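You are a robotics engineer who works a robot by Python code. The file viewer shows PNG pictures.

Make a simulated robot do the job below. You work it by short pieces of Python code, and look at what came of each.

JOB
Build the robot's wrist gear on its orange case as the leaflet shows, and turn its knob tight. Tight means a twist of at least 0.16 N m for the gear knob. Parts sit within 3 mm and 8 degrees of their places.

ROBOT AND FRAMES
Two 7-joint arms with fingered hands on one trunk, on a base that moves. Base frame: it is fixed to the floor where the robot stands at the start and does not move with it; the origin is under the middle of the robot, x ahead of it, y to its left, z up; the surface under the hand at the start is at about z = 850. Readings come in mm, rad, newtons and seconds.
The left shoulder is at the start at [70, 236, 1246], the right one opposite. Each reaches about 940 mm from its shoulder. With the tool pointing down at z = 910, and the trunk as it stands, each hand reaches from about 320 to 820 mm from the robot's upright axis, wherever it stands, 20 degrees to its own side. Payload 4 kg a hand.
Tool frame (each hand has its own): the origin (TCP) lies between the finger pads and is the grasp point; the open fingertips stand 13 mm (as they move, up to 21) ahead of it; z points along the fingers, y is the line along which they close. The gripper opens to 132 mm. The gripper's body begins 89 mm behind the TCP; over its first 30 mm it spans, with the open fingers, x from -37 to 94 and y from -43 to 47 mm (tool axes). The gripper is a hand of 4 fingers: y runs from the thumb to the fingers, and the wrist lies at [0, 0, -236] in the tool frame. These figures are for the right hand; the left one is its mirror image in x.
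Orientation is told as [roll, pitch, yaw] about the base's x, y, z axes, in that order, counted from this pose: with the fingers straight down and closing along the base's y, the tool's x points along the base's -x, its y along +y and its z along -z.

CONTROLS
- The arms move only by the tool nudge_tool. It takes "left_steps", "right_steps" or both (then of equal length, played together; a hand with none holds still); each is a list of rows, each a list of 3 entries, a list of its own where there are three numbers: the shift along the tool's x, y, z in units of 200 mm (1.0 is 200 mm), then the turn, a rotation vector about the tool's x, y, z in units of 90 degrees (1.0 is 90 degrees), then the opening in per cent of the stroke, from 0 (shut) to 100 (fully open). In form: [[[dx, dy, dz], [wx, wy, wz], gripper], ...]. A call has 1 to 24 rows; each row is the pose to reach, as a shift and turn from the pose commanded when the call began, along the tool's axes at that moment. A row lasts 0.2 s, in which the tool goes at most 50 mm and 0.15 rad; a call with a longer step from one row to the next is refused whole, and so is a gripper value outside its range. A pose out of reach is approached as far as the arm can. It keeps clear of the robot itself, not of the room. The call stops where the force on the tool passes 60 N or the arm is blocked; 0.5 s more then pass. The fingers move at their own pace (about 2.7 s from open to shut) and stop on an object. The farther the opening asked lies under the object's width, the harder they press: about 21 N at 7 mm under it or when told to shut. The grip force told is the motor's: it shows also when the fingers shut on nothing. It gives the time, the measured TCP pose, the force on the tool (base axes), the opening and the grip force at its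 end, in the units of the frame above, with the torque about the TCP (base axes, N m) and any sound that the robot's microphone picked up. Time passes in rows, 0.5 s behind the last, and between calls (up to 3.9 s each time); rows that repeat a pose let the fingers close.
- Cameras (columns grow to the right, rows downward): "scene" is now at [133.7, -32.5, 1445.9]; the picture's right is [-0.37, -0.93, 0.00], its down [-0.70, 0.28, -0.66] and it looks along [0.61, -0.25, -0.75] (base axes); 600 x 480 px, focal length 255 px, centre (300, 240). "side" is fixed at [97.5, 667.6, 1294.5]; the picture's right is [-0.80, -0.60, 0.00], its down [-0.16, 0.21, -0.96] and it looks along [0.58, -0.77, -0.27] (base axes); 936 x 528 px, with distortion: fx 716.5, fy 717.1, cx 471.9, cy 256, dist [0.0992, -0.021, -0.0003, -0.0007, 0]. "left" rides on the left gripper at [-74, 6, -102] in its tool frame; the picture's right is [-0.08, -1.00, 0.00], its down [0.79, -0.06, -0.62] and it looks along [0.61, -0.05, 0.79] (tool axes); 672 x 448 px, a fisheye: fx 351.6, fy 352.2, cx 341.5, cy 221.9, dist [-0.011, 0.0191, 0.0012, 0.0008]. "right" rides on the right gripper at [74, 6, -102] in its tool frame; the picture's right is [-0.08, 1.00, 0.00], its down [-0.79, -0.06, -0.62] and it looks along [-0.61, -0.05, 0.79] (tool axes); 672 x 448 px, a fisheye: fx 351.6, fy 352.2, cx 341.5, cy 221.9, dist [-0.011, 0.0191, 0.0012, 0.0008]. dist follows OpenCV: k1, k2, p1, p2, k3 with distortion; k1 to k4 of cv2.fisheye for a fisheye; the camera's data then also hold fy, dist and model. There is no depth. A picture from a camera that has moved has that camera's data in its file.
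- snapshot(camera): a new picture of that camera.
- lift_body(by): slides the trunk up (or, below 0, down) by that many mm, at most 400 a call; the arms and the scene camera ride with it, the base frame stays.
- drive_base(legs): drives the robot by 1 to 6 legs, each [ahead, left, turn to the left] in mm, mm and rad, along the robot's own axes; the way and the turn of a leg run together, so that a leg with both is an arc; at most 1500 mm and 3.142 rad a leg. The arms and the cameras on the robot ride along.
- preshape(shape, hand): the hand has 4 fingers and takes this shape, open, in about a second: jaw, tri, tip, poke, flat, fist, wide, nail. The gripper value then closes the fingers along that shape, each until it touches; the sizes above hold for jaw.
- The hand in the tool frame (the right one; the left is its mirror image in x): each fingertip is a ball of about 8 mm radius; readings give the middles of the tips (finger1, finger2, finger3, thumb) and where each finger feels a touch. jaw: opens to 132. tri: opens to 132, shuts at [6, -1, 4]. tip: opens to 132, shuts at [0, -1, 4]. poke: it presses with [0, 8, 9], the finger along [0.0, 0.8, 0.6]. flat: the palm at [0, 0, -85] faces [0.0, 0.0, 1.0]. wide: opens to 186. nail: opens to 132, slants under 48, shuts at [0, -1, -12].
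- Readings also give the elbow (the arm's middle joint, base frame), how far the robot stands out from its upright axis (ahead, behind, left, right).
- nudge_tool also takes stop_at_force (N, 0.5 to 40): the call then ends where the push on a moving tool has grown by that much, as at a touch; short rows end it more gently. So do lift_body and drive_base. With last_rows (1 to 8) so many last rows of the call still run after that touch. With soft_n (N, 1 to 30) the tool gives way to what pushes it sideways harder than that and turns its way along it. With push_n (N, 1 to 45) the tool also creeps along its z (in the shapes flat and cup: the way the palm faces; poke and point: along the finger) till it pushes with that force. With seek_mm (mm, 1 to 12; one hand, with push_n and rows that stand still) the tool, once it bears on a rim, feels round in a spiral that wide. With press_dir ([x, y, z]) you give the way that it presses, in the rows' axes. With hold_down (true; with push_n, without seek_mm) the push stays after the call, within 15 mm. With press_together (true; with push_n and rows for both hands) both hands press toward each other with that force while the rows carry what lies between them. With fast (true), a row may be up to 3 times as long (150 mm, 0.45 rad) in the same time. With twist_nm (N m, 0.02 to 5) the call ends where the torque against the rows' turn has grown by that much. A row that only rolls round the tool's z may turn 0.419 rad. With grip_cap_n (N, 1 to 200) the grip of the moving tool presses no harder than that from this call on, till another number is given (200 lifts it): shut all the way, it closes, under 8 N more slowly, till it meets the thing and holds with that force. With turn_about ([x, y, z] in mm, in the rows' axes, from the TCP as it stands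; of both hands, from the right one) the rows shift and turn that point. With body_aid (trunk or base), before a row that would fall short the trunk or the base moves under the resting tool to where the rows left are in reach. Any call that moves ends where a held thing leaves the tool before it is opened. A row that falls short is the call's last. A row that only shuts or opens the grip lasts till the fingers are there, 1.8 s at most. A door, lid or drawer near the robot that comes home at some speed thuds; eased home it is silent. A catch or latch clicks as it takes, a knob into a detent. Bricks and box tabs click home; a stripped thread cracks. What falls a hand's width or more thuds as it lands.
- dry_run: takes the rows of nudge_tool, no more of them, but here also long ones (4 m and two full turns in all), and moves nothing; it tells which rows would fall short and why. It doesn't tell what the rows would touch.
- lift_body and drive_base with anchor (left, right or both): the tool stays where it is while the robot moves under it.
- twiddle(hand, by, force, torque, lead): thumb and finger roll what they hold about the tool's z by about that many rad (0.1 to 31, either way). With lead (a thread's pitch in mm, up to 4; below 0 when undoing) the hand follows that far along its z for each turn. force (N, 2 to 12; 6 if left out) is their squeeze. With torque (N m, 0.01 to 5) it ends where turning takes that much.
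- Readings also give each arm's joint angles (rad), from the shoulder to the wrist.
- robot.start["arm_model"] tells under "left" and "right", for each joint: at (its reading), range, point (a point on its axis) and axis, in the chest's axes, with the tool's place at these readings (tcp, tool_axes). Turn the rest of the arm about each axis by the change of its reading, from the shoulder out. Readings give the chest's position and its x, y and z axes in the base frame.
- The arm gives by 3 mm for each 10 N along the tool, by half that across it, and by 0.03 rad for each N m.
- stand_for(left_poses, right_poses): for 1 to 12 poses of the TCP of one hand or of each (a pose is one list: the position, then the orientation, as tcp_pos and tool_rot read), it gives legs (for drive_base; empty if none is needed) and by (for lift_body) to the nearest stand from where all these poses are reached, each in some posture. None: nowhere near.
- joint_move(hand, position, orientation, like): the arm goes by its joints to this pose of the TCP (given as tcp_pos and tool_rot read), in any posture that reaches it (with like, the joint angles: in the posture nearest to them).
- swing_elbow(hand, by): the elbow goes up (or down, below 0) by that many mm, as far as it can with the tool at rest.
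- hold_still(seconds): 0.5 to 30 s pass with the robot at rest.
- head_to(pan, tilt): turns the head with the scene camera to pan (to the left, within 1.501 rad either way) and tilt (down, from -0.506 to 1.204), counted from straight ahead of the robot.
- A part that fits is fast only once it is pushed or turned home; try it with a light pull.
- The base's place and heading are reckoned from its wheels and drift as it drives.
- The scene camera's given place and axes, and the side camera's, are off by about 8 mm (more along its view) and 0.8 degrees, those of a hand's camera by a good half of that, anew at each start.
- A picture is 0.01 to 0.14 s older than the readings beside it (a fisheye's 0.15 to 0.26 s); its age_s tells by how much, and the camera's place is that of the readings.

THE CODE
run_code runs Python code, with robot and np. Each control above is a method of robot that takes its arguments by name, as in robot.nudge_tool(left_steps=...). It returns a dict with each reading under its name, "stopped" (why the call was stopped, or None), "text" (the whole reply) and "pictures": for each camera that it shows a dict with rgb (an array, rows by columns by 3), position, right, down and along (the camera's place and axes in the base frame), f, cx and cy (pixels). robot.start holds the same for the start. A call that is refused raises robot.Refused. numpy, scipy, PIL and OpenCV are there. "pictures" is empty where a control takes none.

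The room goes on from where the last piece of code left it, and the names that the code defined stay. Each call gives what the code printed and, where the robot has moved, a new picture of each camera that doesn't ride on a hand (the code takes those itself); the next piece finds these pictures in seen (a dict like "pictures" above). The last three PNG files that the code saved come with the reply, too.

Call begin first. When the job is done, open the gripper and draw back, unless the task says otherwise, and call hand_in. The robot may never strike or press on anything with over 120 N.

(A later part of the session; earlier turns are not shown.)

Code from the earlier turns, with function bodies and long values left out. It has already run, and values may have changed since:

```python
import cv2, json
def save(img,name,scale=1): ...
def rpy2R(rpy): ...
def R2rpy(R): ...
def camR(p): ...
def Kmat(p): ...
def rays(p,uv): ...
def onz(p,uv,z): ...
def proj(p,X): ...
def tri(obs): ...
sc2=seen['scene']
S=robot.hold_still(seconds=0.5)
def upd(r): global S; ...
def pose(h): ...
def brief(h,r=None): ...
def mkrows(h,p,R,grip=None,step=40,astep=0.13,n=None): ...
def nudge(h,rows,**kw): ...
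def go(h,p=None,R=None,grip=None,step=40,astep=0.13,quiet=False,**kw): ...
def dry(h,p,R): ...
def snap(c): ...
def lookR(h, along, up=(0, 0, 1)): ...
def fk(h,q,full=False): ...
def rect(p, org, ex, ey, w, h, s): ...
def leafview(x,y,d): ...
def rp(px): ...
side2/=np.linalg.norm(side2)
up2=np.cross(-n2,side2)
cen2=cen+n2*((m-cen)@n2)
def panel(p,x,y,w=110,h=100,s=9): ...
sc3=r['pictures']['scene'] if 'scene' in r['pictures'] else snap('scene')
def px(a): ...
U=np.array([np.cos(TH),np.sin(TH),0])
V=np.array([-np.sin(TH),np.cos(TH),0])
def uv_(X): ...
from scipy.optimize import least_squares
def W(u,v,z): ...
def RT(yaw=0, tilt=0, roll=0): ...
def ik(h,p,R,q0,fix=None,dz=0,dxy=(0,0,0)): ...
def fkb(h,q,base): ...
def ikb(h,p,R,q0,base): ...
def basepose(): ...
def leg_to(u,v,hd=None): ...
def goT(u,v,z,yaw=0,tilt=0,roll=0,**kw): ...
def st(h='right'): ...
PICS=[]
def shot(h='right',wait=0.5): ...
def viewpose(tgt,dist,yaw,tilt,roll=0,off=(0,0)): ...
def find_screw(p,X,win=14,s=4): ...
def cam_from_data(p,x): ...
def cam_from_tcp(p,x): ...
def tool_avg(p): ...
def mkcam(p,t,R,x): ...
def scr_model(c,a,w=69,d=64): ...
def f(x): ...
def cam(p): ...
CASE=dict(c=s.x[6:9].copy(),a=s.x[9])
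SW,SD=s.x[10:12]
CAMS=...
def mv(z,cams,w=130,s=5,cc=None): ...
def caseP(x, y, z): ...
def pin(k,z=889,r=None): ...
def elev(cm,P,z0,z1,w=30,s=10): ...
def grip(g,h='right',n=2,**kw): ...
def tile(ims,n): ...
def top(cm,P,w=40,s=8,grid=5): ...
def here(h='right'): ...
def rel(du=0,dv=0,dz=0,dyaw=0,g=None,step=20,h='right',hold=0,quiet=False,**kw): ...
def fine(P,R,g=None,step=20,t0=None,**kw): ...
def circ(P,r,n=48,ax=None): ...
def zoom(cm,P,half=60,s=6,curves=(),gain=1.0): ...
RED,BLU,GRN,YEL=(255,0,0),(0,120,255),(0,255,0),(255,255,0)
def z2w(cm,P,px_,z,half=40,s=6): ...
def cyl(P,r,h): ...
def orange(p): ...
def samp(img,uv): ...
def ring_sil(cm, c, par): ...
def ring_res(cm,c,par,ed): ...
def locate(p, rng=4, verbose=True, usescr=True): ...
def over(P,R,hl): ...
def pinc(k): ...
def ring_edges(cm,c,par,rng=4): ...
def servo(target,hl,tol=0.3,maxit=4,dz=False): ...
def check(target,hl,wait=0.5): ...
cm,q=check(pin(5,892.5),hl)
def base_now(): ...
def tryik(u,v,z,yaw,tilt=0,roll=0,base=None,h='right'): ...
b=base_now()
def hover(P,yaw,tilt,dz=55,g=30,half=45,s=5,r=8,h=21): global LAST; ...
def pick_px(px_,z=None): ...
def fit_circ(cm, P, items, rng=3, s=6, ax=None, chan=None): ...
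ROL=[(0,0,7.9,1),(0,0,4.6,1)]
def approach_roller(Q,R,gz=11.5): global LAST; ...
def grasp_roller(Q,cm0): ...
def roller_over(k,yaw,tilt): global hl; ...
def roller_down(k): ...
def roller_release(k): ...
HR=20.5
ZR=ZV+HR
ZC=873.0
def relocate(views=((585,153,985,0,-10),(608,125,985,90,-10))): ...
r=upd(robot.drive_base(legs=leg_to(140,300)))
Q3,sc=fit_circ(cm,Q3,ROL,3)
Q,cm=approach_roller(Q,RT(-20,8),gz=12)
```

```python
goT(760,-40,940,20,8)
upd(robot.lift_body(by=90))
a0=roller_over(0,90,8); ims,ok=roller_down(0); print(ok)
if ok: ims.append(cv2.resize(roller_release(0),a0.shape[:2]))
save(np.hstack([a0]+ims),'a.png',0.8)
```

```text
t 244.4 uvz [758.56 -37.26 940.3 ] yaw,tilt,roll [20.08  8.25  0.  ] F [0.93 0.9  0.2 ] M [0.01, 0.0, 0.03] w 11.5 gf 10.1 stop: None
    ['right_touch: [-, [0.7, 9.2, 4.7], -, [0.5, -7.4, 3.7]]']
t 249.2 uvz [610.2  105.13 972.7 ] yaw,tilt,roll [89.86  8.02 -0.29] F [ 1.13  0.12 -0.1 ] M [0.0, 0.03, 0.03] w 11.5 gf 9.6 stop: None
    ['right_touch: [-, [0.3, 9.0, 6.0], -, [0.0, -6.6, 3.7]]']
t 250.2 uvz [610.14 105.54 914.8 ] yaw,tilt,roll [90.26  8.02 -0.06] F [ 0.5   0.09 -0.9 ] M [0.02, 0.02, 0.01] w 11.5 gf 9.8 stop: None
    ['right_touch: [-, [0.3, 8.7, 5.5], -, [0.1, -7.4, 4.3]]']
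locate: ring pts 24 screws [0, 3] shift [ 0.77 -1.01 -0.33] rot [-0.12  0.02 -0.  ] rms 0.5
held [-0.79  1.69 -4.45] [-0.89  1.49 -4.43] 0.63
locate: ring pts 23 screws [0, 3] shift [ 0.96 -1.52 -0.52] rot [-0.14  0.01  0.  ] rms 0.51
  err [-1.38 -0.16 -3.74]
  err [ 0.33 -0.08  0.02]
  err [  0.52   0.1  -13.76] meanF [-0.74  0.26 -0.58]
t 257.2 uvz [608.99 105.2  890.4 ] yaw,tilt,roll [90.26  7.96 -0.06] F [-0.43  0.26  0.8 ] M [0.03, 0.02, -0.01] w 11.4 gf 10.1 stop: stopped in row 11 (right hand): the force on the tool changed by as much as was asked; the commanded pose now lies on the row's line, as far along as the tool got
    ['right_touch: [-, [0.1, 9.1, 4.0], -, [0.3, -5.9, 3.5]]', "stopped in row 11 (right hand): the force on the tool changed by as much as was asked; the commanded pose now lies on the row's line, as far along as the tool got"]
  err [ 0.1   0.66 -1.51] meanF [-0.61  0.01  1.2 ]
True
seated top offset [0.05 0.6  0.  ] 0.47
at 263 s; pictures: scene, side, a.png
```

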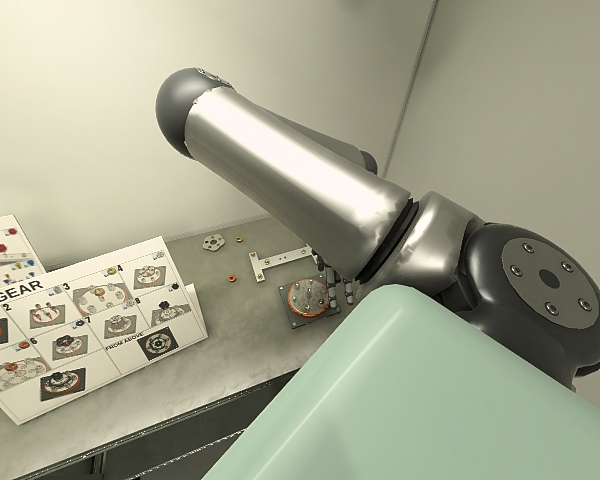

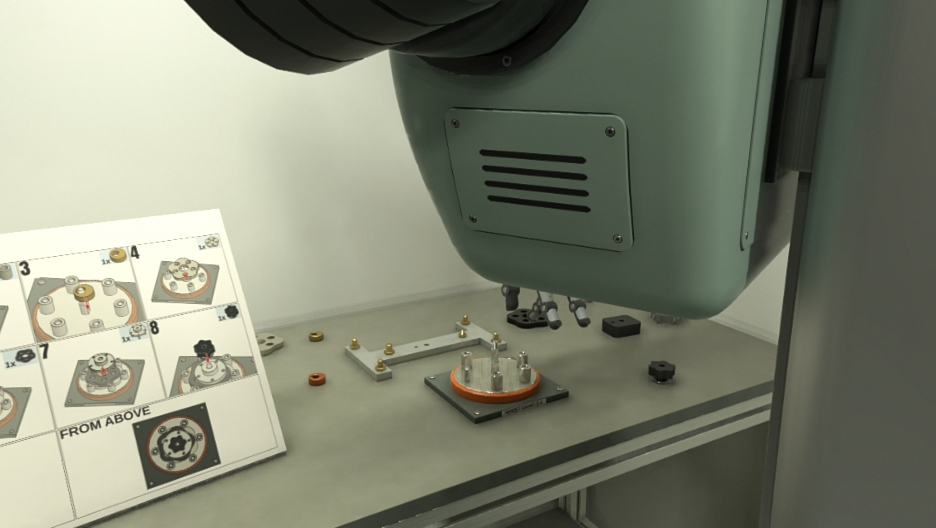

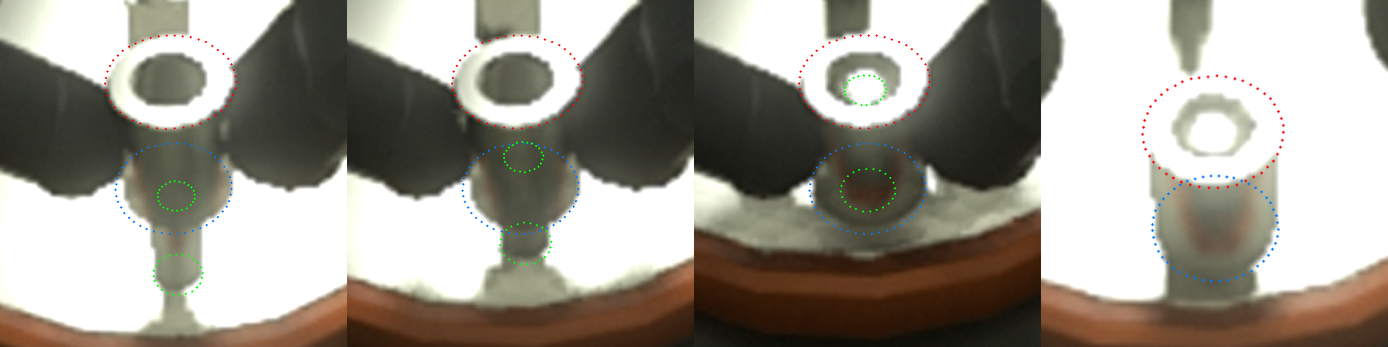

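```python
goT(740,-40,1020,10,4)
upd(robot.lift_body(by=-70))
cm=hover(Q3,-20,4,dz=62)
Q,sc=fit_circ(cm,LAST[1],ROL,6); print(uv_(Q),sc, S['right_joint angles'])
if sc>0.5:
    Q,cm=approach_roller(Q,RT(-20,4),gz=12)
    if cm is not None: hl=grasp_roller(Q,cm)
```

```text
t 266.0 uvz [ 741.75  -38.48 1021.5 ] yaw,tilt,roll [9.93 3.67 0.17] F [ 0.07 -0.19 -0.1 ] M [0.02, 0.0, -0.05] w 31.7 gf 0.1 stop: None
t 269.1 uvz [ 836.24 -207.02  932.9 ] yaw,tilt,roll [-20.2    4.13   0.  ] F [0.38 0.68 1.1 ] M [0.01, 0.04, 0.0] w 39.1 gf 0.0 stop: None
[ 835.89 -206.83  870.8 ] 0.6110048511406434 [1.915, 0.702, 2.124, 1.065, 0.93, 0.522, 2.054]
t 271.0 uvz [ 834.25 -205.22  889.3 ] yaw,tilt,roll [-19.86   3.95  -0.11] F [ 0.17  0.39 -0.8 ] M [0.05, 0.02, -0.02] w 39.1 gf 0.1 stop: None
roller [ 834.84 -207.08  870.8 ] 0.66
t 272.9 uvz [ 834.82 -205.32  866.2 ] yaw,tilt,roll [-19.8    3.84  -0.11] F [-0.59  0.41  0.1 ] M [0.0, 0.04, 0.02] w 39.1 gf 0.1 stop: None
roller [ 835.79 -206.38  870.8 ] 0.65 err [-0.05 -0.05  0.73]
t 275.5 uvz [ 834.91 -205.29  866.4 ] yaw,tilt,roll [-19.8    4.07  -0.17] F [-0.41 -0.05  0.  ] M [-0.02, -0.03, -0.02] w 9.9 gf 10.1 stop: None
    ['right_touch: [-, [0.7, 7.9, 4.4], -, [-0.2, -8.4, 2.9]]']
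held [-0.76  0.82 -4.9 ] [-0.23  0.68 -4.94] 0.67 0.67
at 278 s; pictures: scene, side, a.png
```

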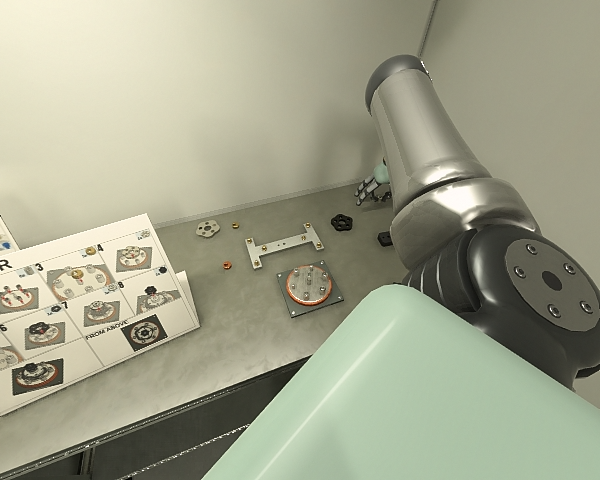

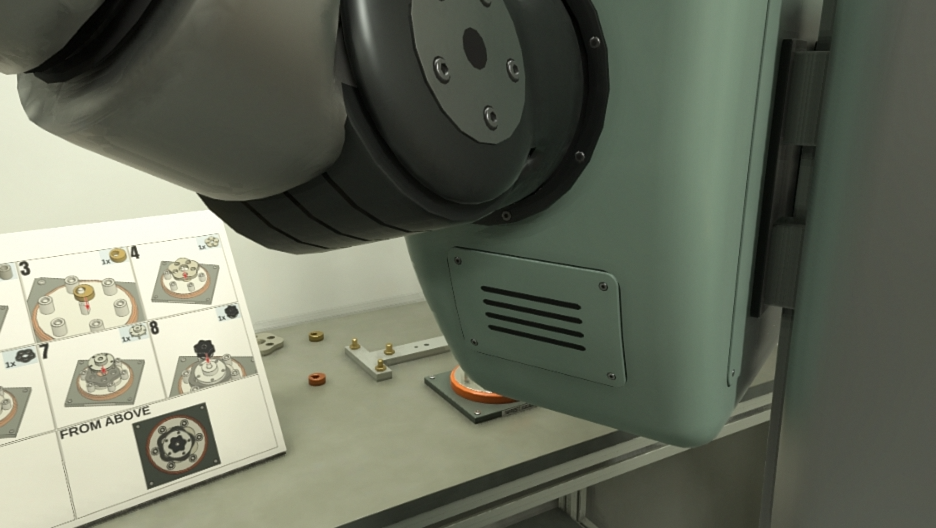

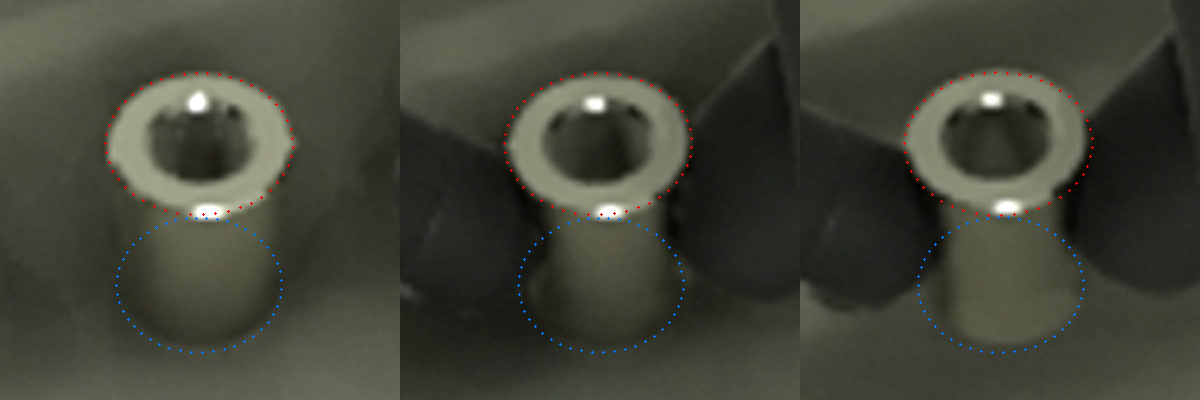

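```python
hl=np.array([-0.75,0.8,-4.9]); ROL=[(0,0,7.75,1),(0,0,4.8,1)]
goT(760,-40,945,-25,4)
upd(robot.lift_body(by=70))
a0=roller_over(1,-30,4); ims,ok=roller_down(1); print(ok)
if ok: ims.append(cv2.resize(roller_release(1),a0.shape[:2]))
save(np.hstack([a0]+ims),'a.png',0.8)
```

```text
t 279.9 uvz [760.33 -39.57 944.3 ] yaw,tilt,roll [-25.19   3.72   0.34] F [-0.34 -0.24 -0.1 ] M [-0.02, 0.02, -0.01] w 9.8 gf 10.9 stop: None
    ['right_touch: [-, [-0.3, 8.8, 5.4], -, [-1.3, -8.4, 4.5]]']
t 283.6 uvz [645.27 128.54 972.8 ] yaw,tilt,roll [-29.77   4.18  -0.11] F [-0.26  0.65 -0.4 ] M [0.02, 0.0, -0.02] w 9.8 gf 10.1 stop: None
    ['right_touch: [-, [-0.3, 7.5, 4.7], -, [-1.2, -7.0, 3.8]]']
t 284.7 uvz [648.99 126.45 912.6 ] yaw,tilt,roll [-30.52   3.95  -0.11] F [ 0.2  -0.78  0.1 ] M [0.0, 0.03, 0.0] w 9.8 gf 9.5 stop: None
    ['right_touch: [-, [0.2, 8.1, 5.0], -, [-1.8, -7.0, 4.1]]']
locate: ring pts 50 screws [0, 2] shift [ 0.08 -0.57  0.57] rot [-0.01  0.02  0.04] rms 0.43
held [-0.75  0.8  -4.9 ] [-0.91  1.01 -4.89] 0.56
locate: ring pts 49 screws [0, 2] shift [ 0.09 -0.59  0.64] rot [-0.01  0.02  0.04] rms 0.43
  err [-2.85  1.79 -3.41]
  err [0.02 0.11 1.23]
  err [ 0.46 -0.47  0.34]
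  err [-0.78 -0.21 -0.22]
  err [  0.23  -0.23 -14.96] meanF [0.14 1.92 0.52]
t 293.4 uvz [646.04 128.52 890.2 ] yaw,tilt,roll [-30.52   3.95  -0.11] F [ 0.07 -0.19  2.4 ] M [-0.02, -0.06, 0.01] w 10.3 gf 9.8 stop: stopped in row 11 (right hand): the force on the tool changed by as much as was asked; the commanded pose now lies on the row's line, as far along as the tool got
    ['right_touch: [-, [0.4, 7.8, 4.0], -, [-1.1, -7.4, 3.1]]', "stopped in row 11 (right hand): the force on the tool changed by as much as was asked; the commanded pose now lies on the row's line, as far along as the tool got"]
  err [ 0.66 -0.7  -1.57] meanF [-0.08  0.24  2.24]
True
seated top offset [-0.2  -1.05  0.  ] 0.4
at 298 s; pictures: scene, side, a.png
```

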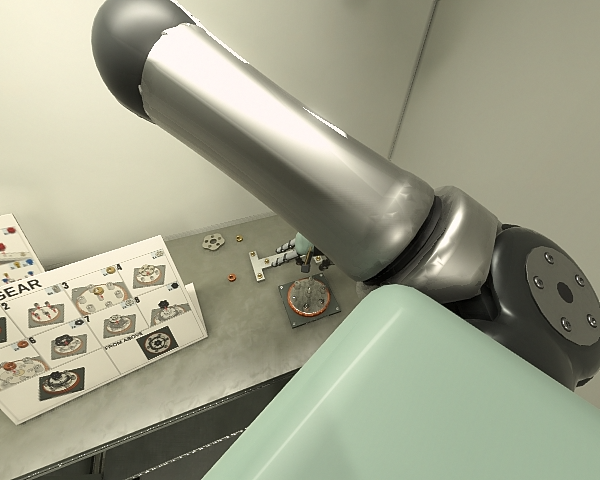

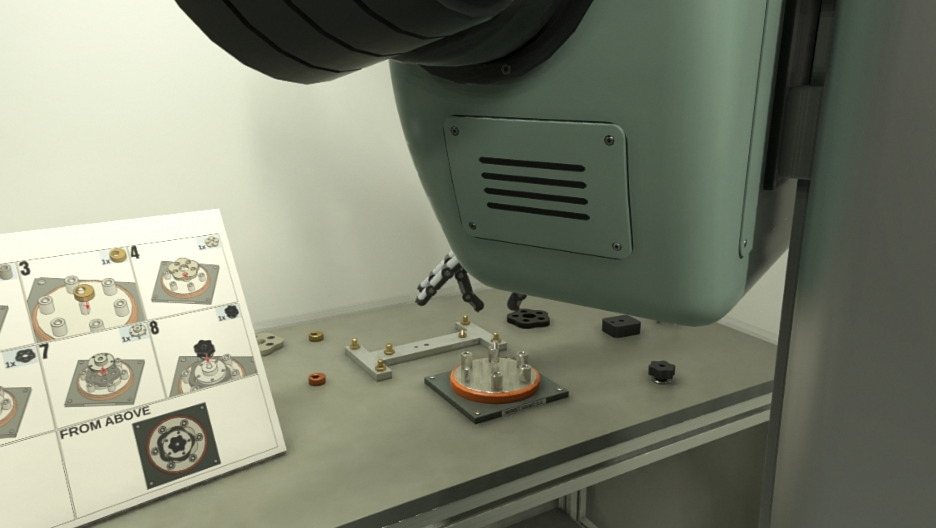

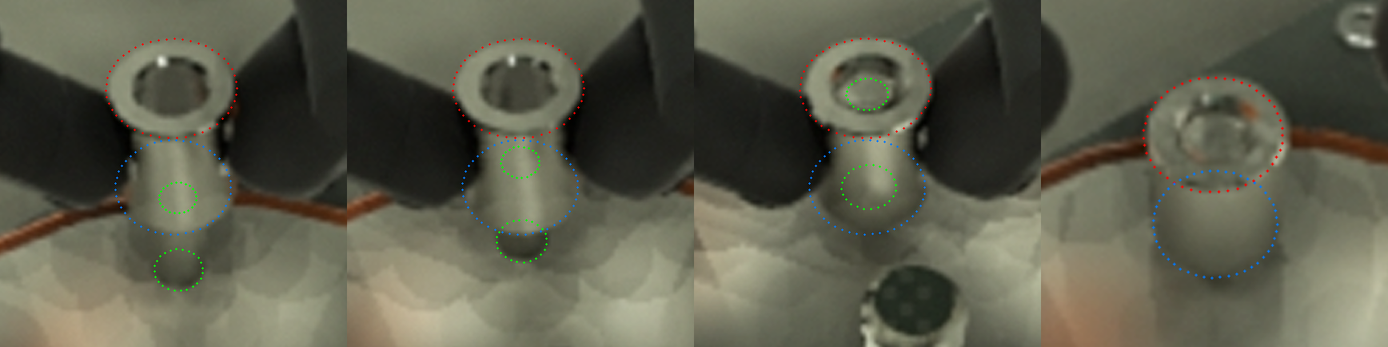

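```python
print('2nd leaflet top right',uv_(tri([(sc2,(313,163)),(sc3,(160,124))])),uv_(tri([(sc,(36,111)),(seen['scene'],(12,214))])))
LQ=[cen2-side2*x-up2*y for x,y in [(225,-170),(-215,-170),(-215,150),(225,150)]]; print([uv_(x) for x in LQ])
print('r6',uv_(tri([(sc3,px((494,429))),(CAMS[0],(638,334))])))
goT(660,150,1000,20,0)
upd(robot.lift_body(by=30))
r=upd(robot.drive_base(legs=leg_to(133,560,50),anchor='right')); st(); print(basepose(),S['chest position'],S['right_joint angles'])
upd(robot.head_to(pan=-0.9,tilt=0.75))
def clear_leaf(q=None,base=None):
    q=S['right_joint angles'] if q is None else q
    P,R,pts=fk('right',q,True) if base is None else fkb('right',q,base)
    g=np.array([LQ[0]+a*(LQ[1]-LQ[0])+b*(LQ[3]-LQ[0]) for a in np.linspace(0,1,23) for b in np.linspace(0,1,17)])
    def seg(a,b): 
        t=np.clip((g-a)@(b-a)/((b-a)@(b-a)),0,1); return np.linalg.norm(g-a-t[:,None]*(b-a),axis=1).min()
    return np.round([seg(pts[1],pts[3]),seg(pts[3],pts[4]),seg(pts[4],pts[5]),seg(pts[5],P),seg(P+R@[90,0,-102],P+R@[0,0,-102]),seg(P+R@[0,100,0],P+R@[0,60,-100])])
b=base_now(); q=np.array(S['right_joint angles'])
for t in [(780,250,960),(890,330,960),(915,450,950),(925,590,935),(925,590,866)]:
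    q,e=ikb('right',W(*t),RT(30,0),q,b); print(t,q,round(e,1),clear_leaf(q,b))
```

```text
Traceback (most recent call last):
  File "code54", line 2, in <module>
    print('2nd leaflet top right',uv_(tri([(sc2,(313,163)),(sc3,(160,124))])),uv_(tri([(sc,(36,111)),(seen['scene'],(12,214))])))
                                                                                  ~~~^^^^^^^^^^^^^^^^^^^^^^^^^^^^^^^^^^^^^^^^^^
  File "code3", line 31, in tri
    d=rays(p,uv)[0];M=np.eye(3)-np.outer(d,d);A+=M;b+=M@np.array(p['position'])
      ~~~~^^^^^^
  File "code3", line 11, in rays
    if p.get('model')=='fisheye': n=cv2.fisheye.undistortPoints(uv,Kmat(p),np.array(p['dist'],float))
       ^^^^^
AttributeError: 'numpy.float64' object has no attribute 'get'
at 298 s; pictures: none, as the robot has not moved
```

```python
print('2nd leaflet top right',uv_(tri([(robot.start['pictures']['scene'],(36,111)),(seen['scene'],(12,214)),(sc3,(160,124))])))
LQ=[cen2-side2*x-up2*y for x,y in [(225,-170),(-215,-170),(-215,150),(225,150)]]; print([uv_(x) for x in LQ])
print('r6',uv_(tri([(sc3,px((494,429))),(CAMS[0],(638,334))])))
goT(660,150,1000,20,0)
upd(robot.lift_body(by=30))
r=upd(robot.drive_base(legs=leg_to(133,560,50),anchor='right')); st(); print(basepose(),S['chest position'],S['right_joint angles'])
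upd(robot.head_to(pan=-0.9,tilt=0.75))
def clear_leaf(q=None,base=None):
    q=S['right_joint angles'] if q is None else q
    P,R,pts=fk('right',q,True) if base is None else fkb('right',q,base)
    g=np.array([LQ[0]+a*(LQ[1]-LQ[0])+b*(LQ[3]-LQ[0]) for a in np.linspace(0,1,23) for b in np.linspace(0,1,17)])
    def seg(a,b): 
        t=np.clip((g-a)@(b-a)/((b-a)@(b-a)),0,1); return np.linalg.norm(g-a-t[:,None]*(b-a),axis=1).min()
    return np.round([seg(pts[1],pts[3]),seg(pts[3],pts[4]),seg(pts[4],pts[5]),seg(pts[5],P),seg(P+R@[90,0,-102],P+R@[0,0,-102]),seg(P+R@[0,100,0],P+R@[0,60,-100])])
b=base_now(); q=np.array(S['right_joint angles'])
for t in [(780,250,960),(890,330,960),(915,450,950),(925,590,935),(925,590,866)]:
    q,e=ikb('right',W(*t),RT(30,0),q,b); print(t,q,round(e,1),clear_leaf(q,b))
```

```text
2nd leaflet top right [ 937.53  803.59 1122.83]
[array([ 780.83,  466.06, 1122.69]), array([ 708.16,  900.02, 1122.69]), array([541.78, 872.16, 850.76]), array([614.45, 438.2 , 850.76])]
r6 [936.39 602.87 853.39]
t 300.1 uvz [659.9 150.7 999.2] yaw,tilt,roll [20.42  0.11 -0.11] F [ 0.24 -0.34 -0.8 ] M [0.03, -0.02, 0.05] w 31.7 gf 0.1 stop: None
t 310.5 uvz [ 667.38  156.   1028.1 ] yaw,tilt,roll [21.45  0.23  0.17] F [ 0.55 -0.32  0.3 ] M [0.04, 0.0, -0.02] w 31.7 gf 0.1 stop: None
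(array([126.75, 554.55]), np.float64(51.417024780665834)) [324.6, 471.2, 1380.9] [2.03, 0.911, 1.604, 1.868, 1.114, 0.147, 0.855]
(780, 250, 960) [1.93 0.8  2.01 1.65 0.85 0.2  1.05] 0.0 [336. 256. 228. 213. 213. 122.]
(890, 330, 960) [1.87 0.76 2.18 1.31 0.81 0.4  1.36] 0.0 [321. 217. 189. 174. 181. 130.]
(915, 450, 950) [1.73 0.54 2.22 1.22 0.91 0.37 1.68] 0.0 [295. 178. 149. 135. 103. 131.]
(925, 590, 935) [1.6  0.36 2.22 1.   1.01 0.36 2.06] 0.0 [265. 177. 170. 163. 112. 167.]
(925, 590, 866) [1.38 0.41 2.22 0.75 1.04 0.28 2.23] 0.0 [204. 120. 158. 164. 149. 203.]
at 312 s; pictures: scene, side
```

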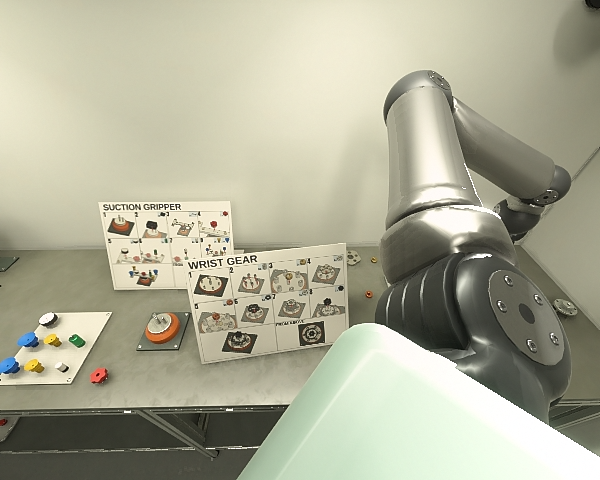

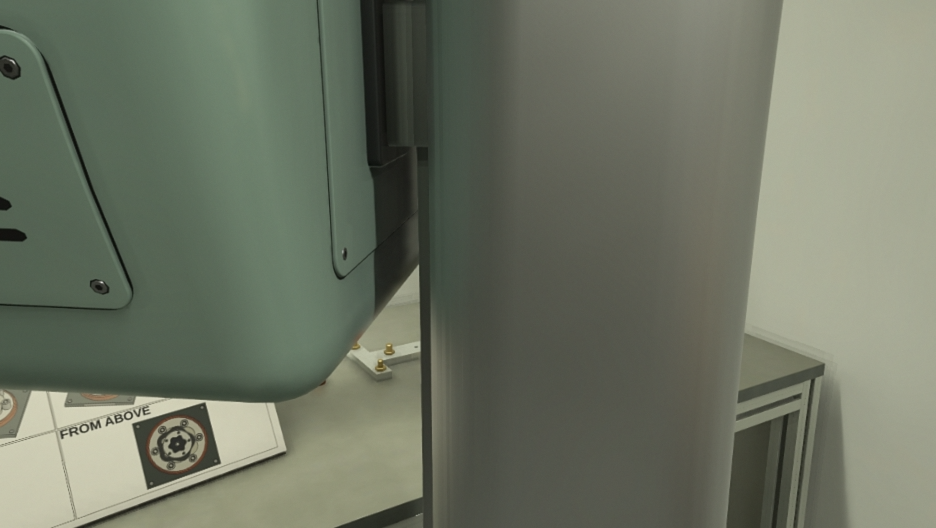

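```python
goT(780,250,960,30,0); print(clear_leaf()); pa=cam(shot())
goT(880,330,950,45,0); print(clear_leaf()); pb=cam(shot())
goT(915,460,950,45,0); print(clear_leaf(),S['right_joint angles']); pc_=cam(shot())
save(np.hstack([pa['rgb'][::-1,::-1],pb['rgb'][::-1,::-1]]),'a.png'); save(pc_['rgb'][::-1,::-1].copy(),'b.png')
```

```text
t 313.5 uvz [780.58 254.15 961.  ] yaw,tilt,roll [29.93 -0.11  0.11] F [ 0.2  -0.24  0.  ] M [0.01, 0.0, 0.01] w 31.7 gf 0.2 stop: None
[335. 257. 229. 212. 212. 120.]
t 315.3 uvz [878.69 328.57 951.  ] yaw,tilt,roll [44.89 -0.    0.06] F [-0.11 -0.26 -0.4 ] M [0.01, -0.02, 0.0] w 31.7 gf 0.1 stop: None
[315. 210. 182. 169. 181. 122.]
t 317.1 uvz [915.   459.32 951.9 ] yaw,tilt,roll [44.89  0.06  0.  ] F [ 0.5  -0.45  0.  ] M [-0.03, 0.01, -0.01] w 31.7 gf 0.0 stop: None
[319. 173. 147. 132. 118. 117.] [1.834, 0.564, 2.314, 1.29, 0.749, 0.431, 1.299]
at 318 s; pictures: scene, side, a.png, b.png
```

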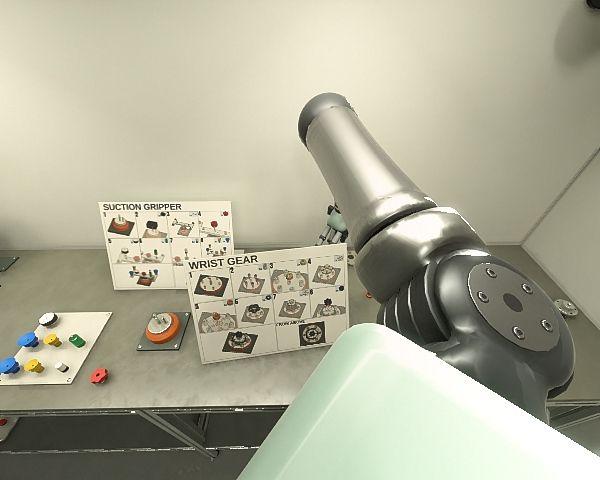

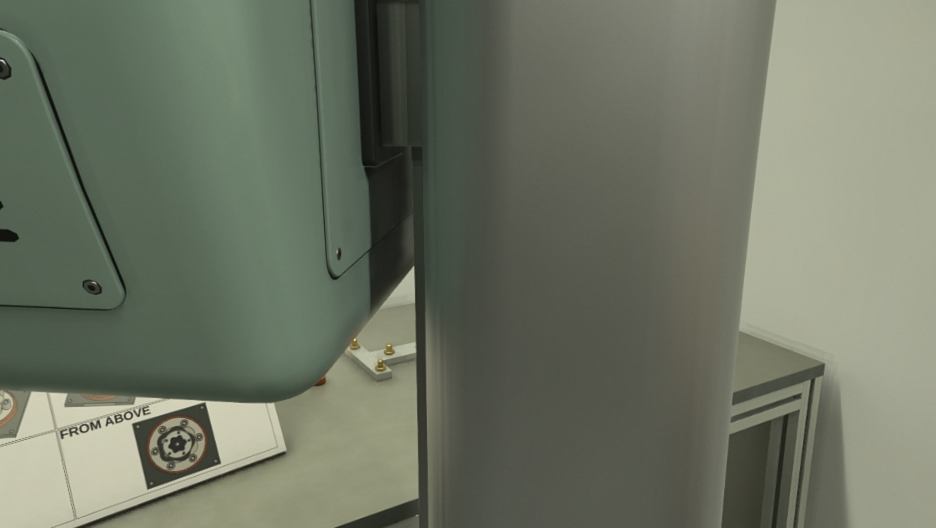

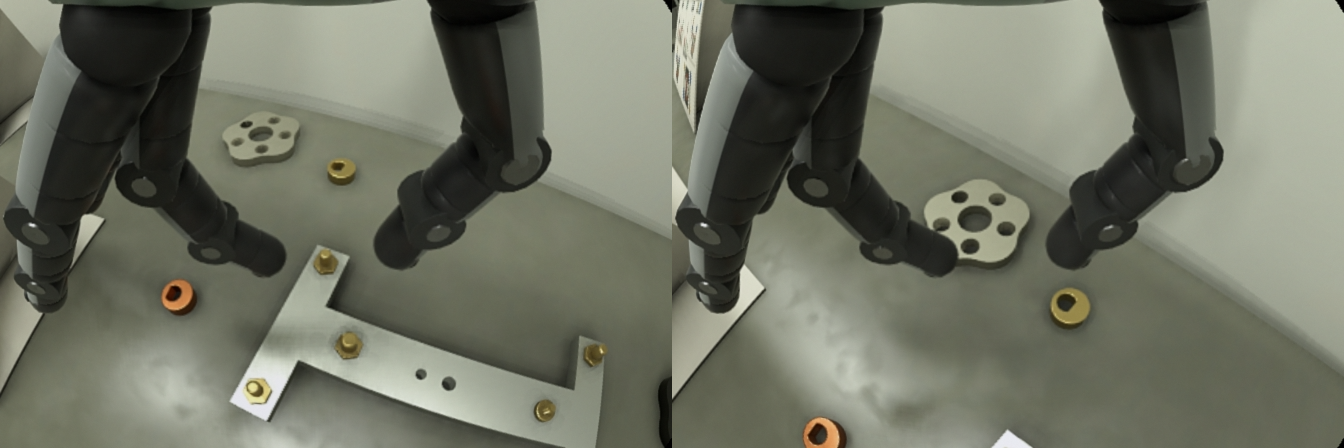

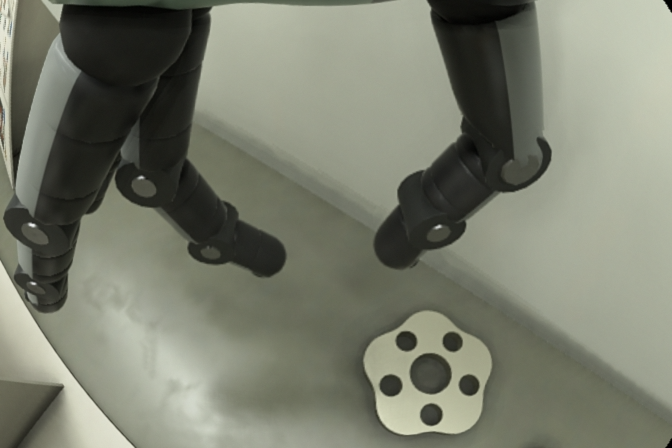

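```python
def fl(x,y): return (671-x,447-y)
print('wall',uv_(onz(pc_,fl(500,312),850.3)),uv_(onz(pc_,fl(300,196),850.3)))
PBEIGE=tri([(pa,fl(262,133)),(pb,fl(975-672,218)),(pc_,fl(431,373))]); print('beige',uv_(PBEIGE))
print('brass',uv_(tri([(pa,fl(341,167)),(pb,fl(1070-672,305))])),'copper',uv_(tri([(pa,fl(177,295)),(pb,fl(822-672,434))])))
cm=hover(W(920,596,ZR),30,3,dz=70,half=70,s=3.2); print(clear_leaf(),S['right_joint angles'])
```

```text
wall [998.47 381.54 850.3 ] [988.36 552.39 850.3 ]
beige [933.01 399.21 858.  ]
brass [919.15 308.82 859.22] copper [761.17 363.18 853.47]
t 318.9 uvz [919.67 596.26 939.2 ] yaw,tilt,roll [30.16  2.92 -0.23] F [-0.38 -0.68 -0.2 ] M [-0.03, -0.01, -0.01] w 39.1 gf 0.2 stop: None
[294. 175. 154. 146. 101. 153.] [1.696, 0.304, 2.272, 1.19, 0.883, 0.319, 1.925]
at 319 s; pictures: scene, side, a.png
```

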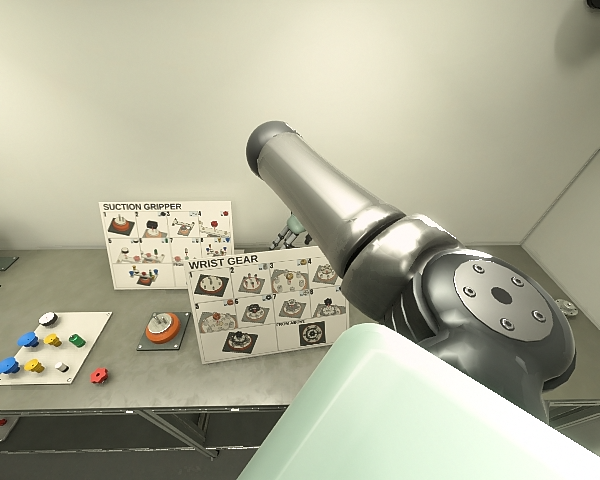

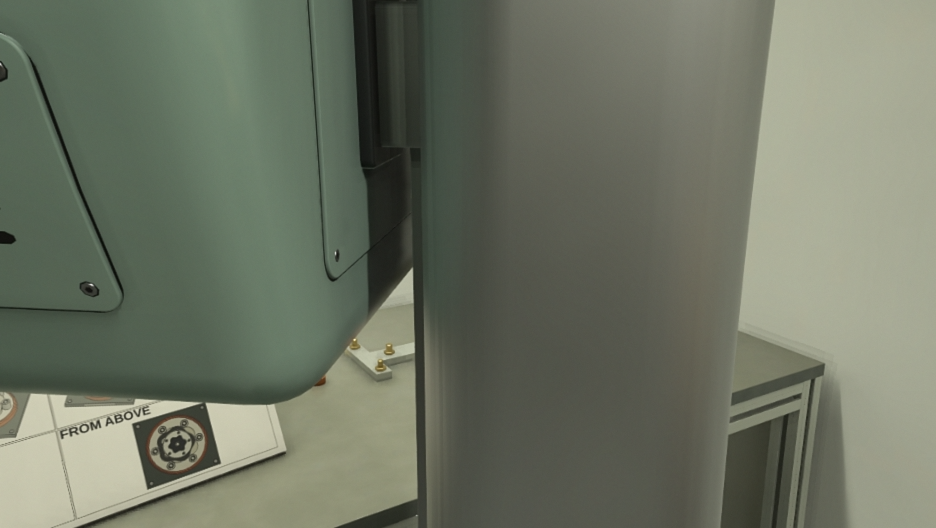

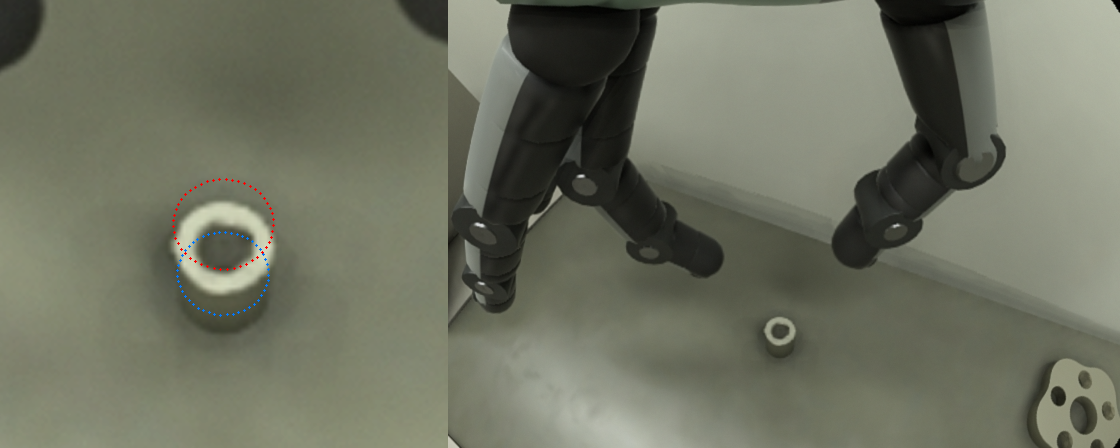

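```python
Q=pick_px((223,247))
Q,cm=approach_roller(Q,RT(30,3),gz=12); print(clear_leaf())
if cm is not None: hl=grasp_roller(Q,cm)
```

```text
part at [916.17 594.18 870.8 ]
t 320.5 uvz [914.54 593.18 887.9 ] yaw,tilt,roll [29.99  2.81 -0.29] F [-0.59  0.41 -0.3 ] M [0.02, 0.02, 0.01] w 39.1 gf 0.0 stop: None
roller [915.52 594.28 870.8 ] 0.68
t 322.3 uvz [916.65 595.73 867.3 ] yaw,tilt,roll [29.7   2.98  0.17] F [-0.87  0.84  1.  ] M [-0.03, 0.0, -0.02] w 39.1 gf 0.2 stop: None
roller [916.37 593.98 870.8 ] 0.68 err [-0.39 -0.82 -0.73]
roller [915.12 594.78 870.8 ] 0.69 err [-0.22  0.58  0.03]
[224. 117. 134. 140. 136. 188.]
t 325.9 uvz [915.22 595.27 867.1 ] yaw,tilt,roll [29.7   2.98  0.17] F [-0.63 -0.03 -0.1 ] M [0.0, -0.01, -0.01] w 11.3 gf 4.7 stop: None
    ['right_touch: [-, [-0.9, 6.8, 5.3], -, [-2.5, -8.7, 4.1]]']
held [-1.35  0.36 -4.22] [-1.43  0.2  -4.22] 0.69 0.68
at 328 s; pictures: scene, side, a.png
```

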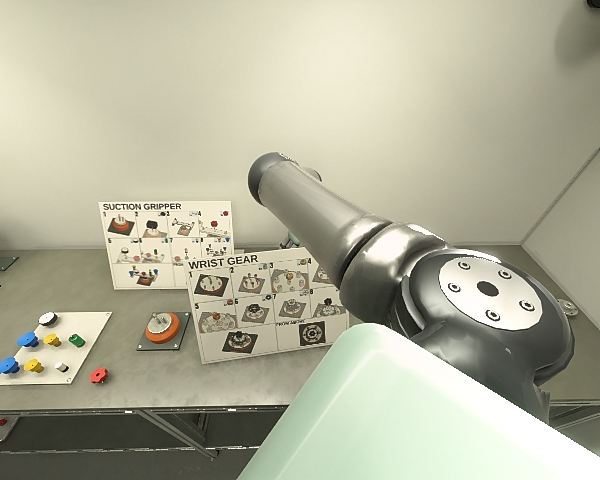

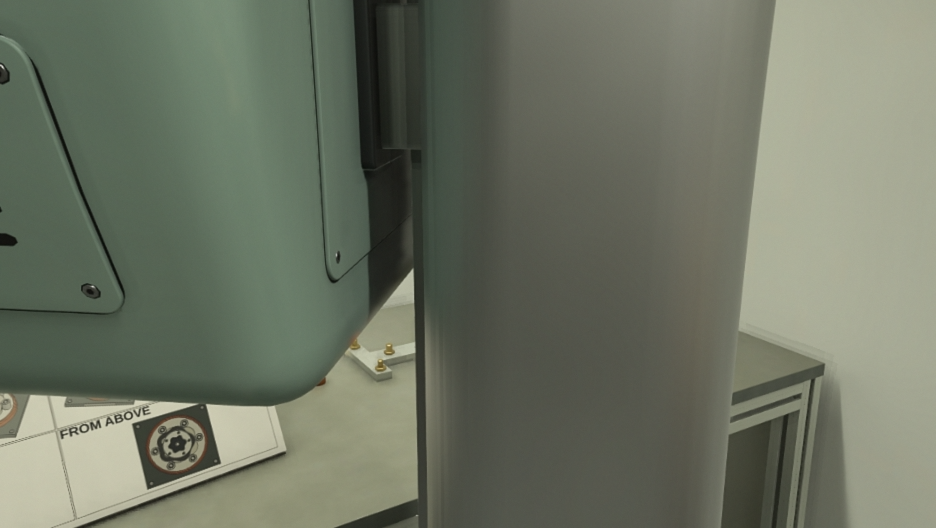

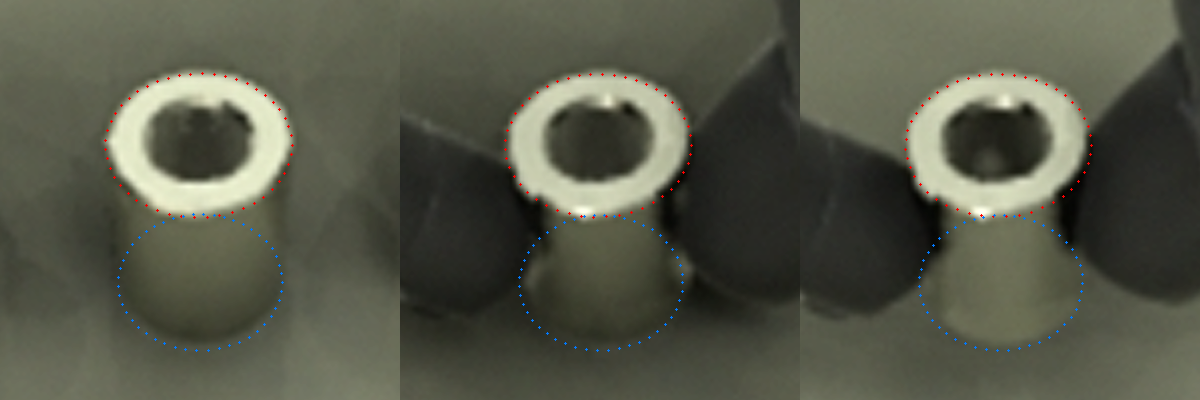

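```python
rel(dz=40,quiet=True)
goT(915,450,950,40,3); goT(880,320,960,40,3); goT(760,220,985,40,3); print(clear_leaf())
relocate(views=((570,153,1000,0,-10),(608,105,1000,90,-10)))
```

```text
t 330.3 uvz [917.04 452.18 947.7 ] yaw,tilt,roll [40.13  3.21  0.29] F [ 0.09  0.04 -0.3 ] M [0.02, 0.03, 0.07] w 12.0 gf 4.4 stop: None
    ['right_touch: [-, [-1.2, 8.3, 5.5], -, [-1.5, -8.3, 4.3]]']
t 331.7 uvz [881.31 318.32 961.  ] yaw,tilt,roll [40.07  2.92 -0.17] F [ 0.12  0.8  -1.2 ] M [0.0, 0.0, -0.01] w 12.0 gf 4.3 stop: None
    ['right_touch: [-, [-0.2, 7.8, 5.2], -, [-2.2, -7.4, 4.0]]']
t 333.1 uvz [757.86 218.94 984.4 ] yaw,tilt,roll [40.07  2.92 -0.29] F [-0.45 -0.5   0.1 ] M [0.03, -0.02, 0.05] w 12.0 gf 3.7 stop: None
    ['right_touch: [-, [-1.8, 7.9, 5.6], -, [-1.7, -7.6, 3.9]]']
[294. 269. 276. 241. 246. 156.]
t 334.8 uvz [ 569.51  154.17 1002.4 ] yaw,tilt,roll [ 0.02 -9.97  0.11] F [-0.44  0.58  0.2 ] M [-0.03, 0.01, 0.01] w 12.0 gf 4.3 stop: None
    ['right_touch: [-, [-0.5, 9.3, 4.8], -, [-2.3, -8.3, 3.6]]']
t 338.3 uvz [608.33 104.4  997.8 ] yaw,tilt,roll [89.58 -9.63 -0.4 ] F [ 0.31 -0.52  0.9 ] M [0.01, -0.01, 0.04] w 9.8 gf 4.7 stop: None
    ['right_touch: [-, [-1.3, 7.6, 5.5], -, [-1.3, -9.5, 3.6]]']
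case [612.65 155.1  861.15] 0.8096152207899537 7 11.337081087956328
at 339 s; pictures: scene, side
```

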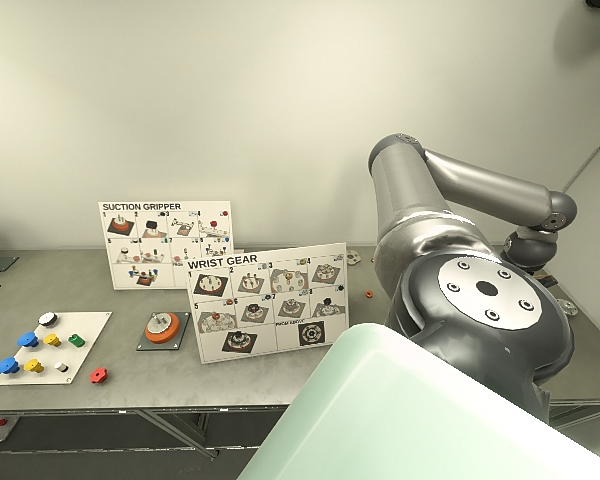

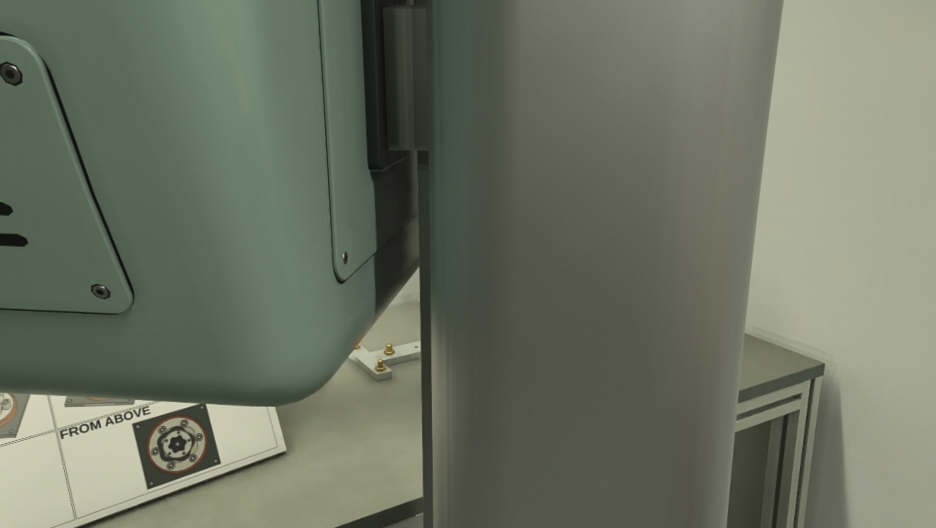

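```python
def refit_case(ps):
    obs=[]
    for p in ps:
        cm=cam(p)
        for k,X in enumerate(scr_model(CASE['c'],CASE['a'],SW,SD)):
            q=proj(cm,X)[0]
            if not(12<q[0]<660 and 12<q[1]<436): continue
            uv,val,Q=find_screw(cm,X,win=9)
            if val>15 and np.linalg.norm(Q-X)<2.2: obs.append((k,Q))
    s=least_squares(lambda x:np.concatenate([(scr_model(np.r_[x[:2],CASE['c'][2]],x[2],SW,SD)[k]-Q)[:2] for k,Q in obs]),np.r_[CASE['c'][:2],CASE['a']],x_scale=[1,1,.01])
    CASE['c']=np.r_[s.x[:2],CASE['c'][2]]; CASE['a']=s.x[2]; print('case',uv_(CASE['c']),np.degrees(CASE['a']),[k for k,_ in obs],np.abs(s.fun).max())
refit_case(PICS[-2:])
ims=[]
for p in PICS[-2:]:
    cm=locate(p); ims.append(zoom(cm,caseP(0,0,880),125,2.4,[(circ(pin(k,ZC+HR),8,24),RED) for k in range(6)]+[(circ(X,3.6,12),GRN) for X in scr_model(CASE['c'],CASE['a'],SW,SD)]))
save(np.hstack(ims),'a.png')
```

```text
case [612.66 155.1  861.15] 0.8101492934728125 [0, 1, 0, 1, 3] 0.5031650133203129
locate: ring pts 49 screws [0, 1] shift [0.46 0.07 0.05] rot [-0.01 -0.01  0.03] rms 0.3
locate: ring pts 34 screws [0, 1, 3] shift [-0.32  0.02  0.16] rot [0.01 0.01 0.01] rms 0.3
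at 339 s; pictures: a.png
```

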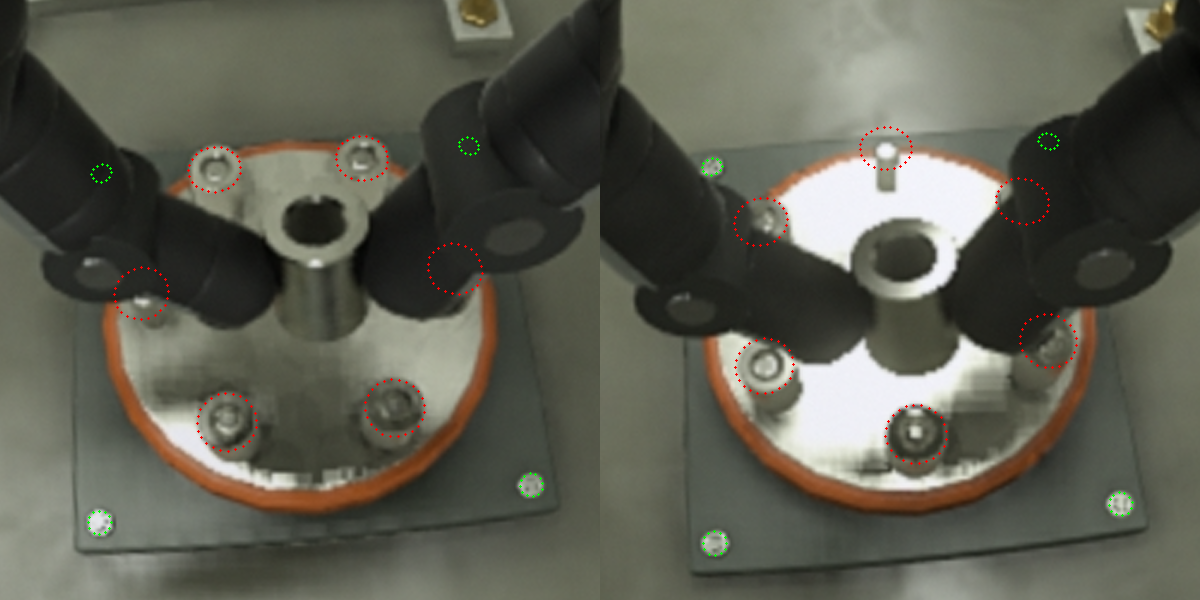

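```python
a0=roller_over(3,90,3); ims,ok=roller_down(3); print(ok)
if ok: ims.append(cv2.resize(roller_release(3),a0.shape[:2]))
save(np.hstack([a0]+ims),'a.png',0.8)
```

```text
t 339.9 uvz [609.9  198.56 969.  ] yaw,tilt,roll [90.03  3.15  0.29] F [ 0.26 -0.11 -0.9 ] M [0.02, -0.01, 0.01] w 11.1 gf 5.1 stop: None
    ['right_touch: [-, [-1.0, 7.1, 4.9], -, [-2.2, -8.8, 3.9]]']
t 341.0 uvz [613.24 199.33 916.9 ] yaw,tilt,roll [89.98  3.15  0.  ] F [ 0.21  0.3  -0.4 ] M [0.03, 0.01, -0.01] w 11.7 gf 4.6 stop: None
    ['right_touch: [-, [-1.1, 6.8, 5.6], -, [-2.4, -9.7, 3.9]]']
locate: ring pts 53 screws [1, 2] shift [ 0.56 -0.22 -0.18] rot [-0.03  0.    0.03] rms 0.41
held [-1.43  0.2  -4.22] [-2.18 -0.3  -4.18] 0.67
locate: ring pts 54 screws [1, 2] shift [ 0.56 -0.41 -0.13] rot [-0.03  0.    0.04] rms 0.41
  err [-1.87 -0.17 -5.47]
  err [ 0.05  0.42 -0.51]
  err [-0.13 -1.01  0.24]
  err [-0.23 -0.18  0.06]
  err [  0.43   0.19 -14.58] meanF [-0.07 -0.46 -0.03]
t 349.5 uvz [612.65 199.21 889.7 ] yaw,tilt,roll [89.92  2.92 -0.11] F [-0.01 -1.08  2.5 ] M [0.06, 0.03, 0.0] w 12.0 gf 9.1 stop: None
    ['right_touch: [-, [-0.6, 7.0, 4.9], -, [-2.3, -9.5, 3.1]]']
  err [ 0.32  0.71 -0.52] meanF [ 0.51 -1.11  3.29]
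True
seated top offset [0.4  0.25 0.  ] 0.64
at 355 s; pictures: scene, side, a.png
```

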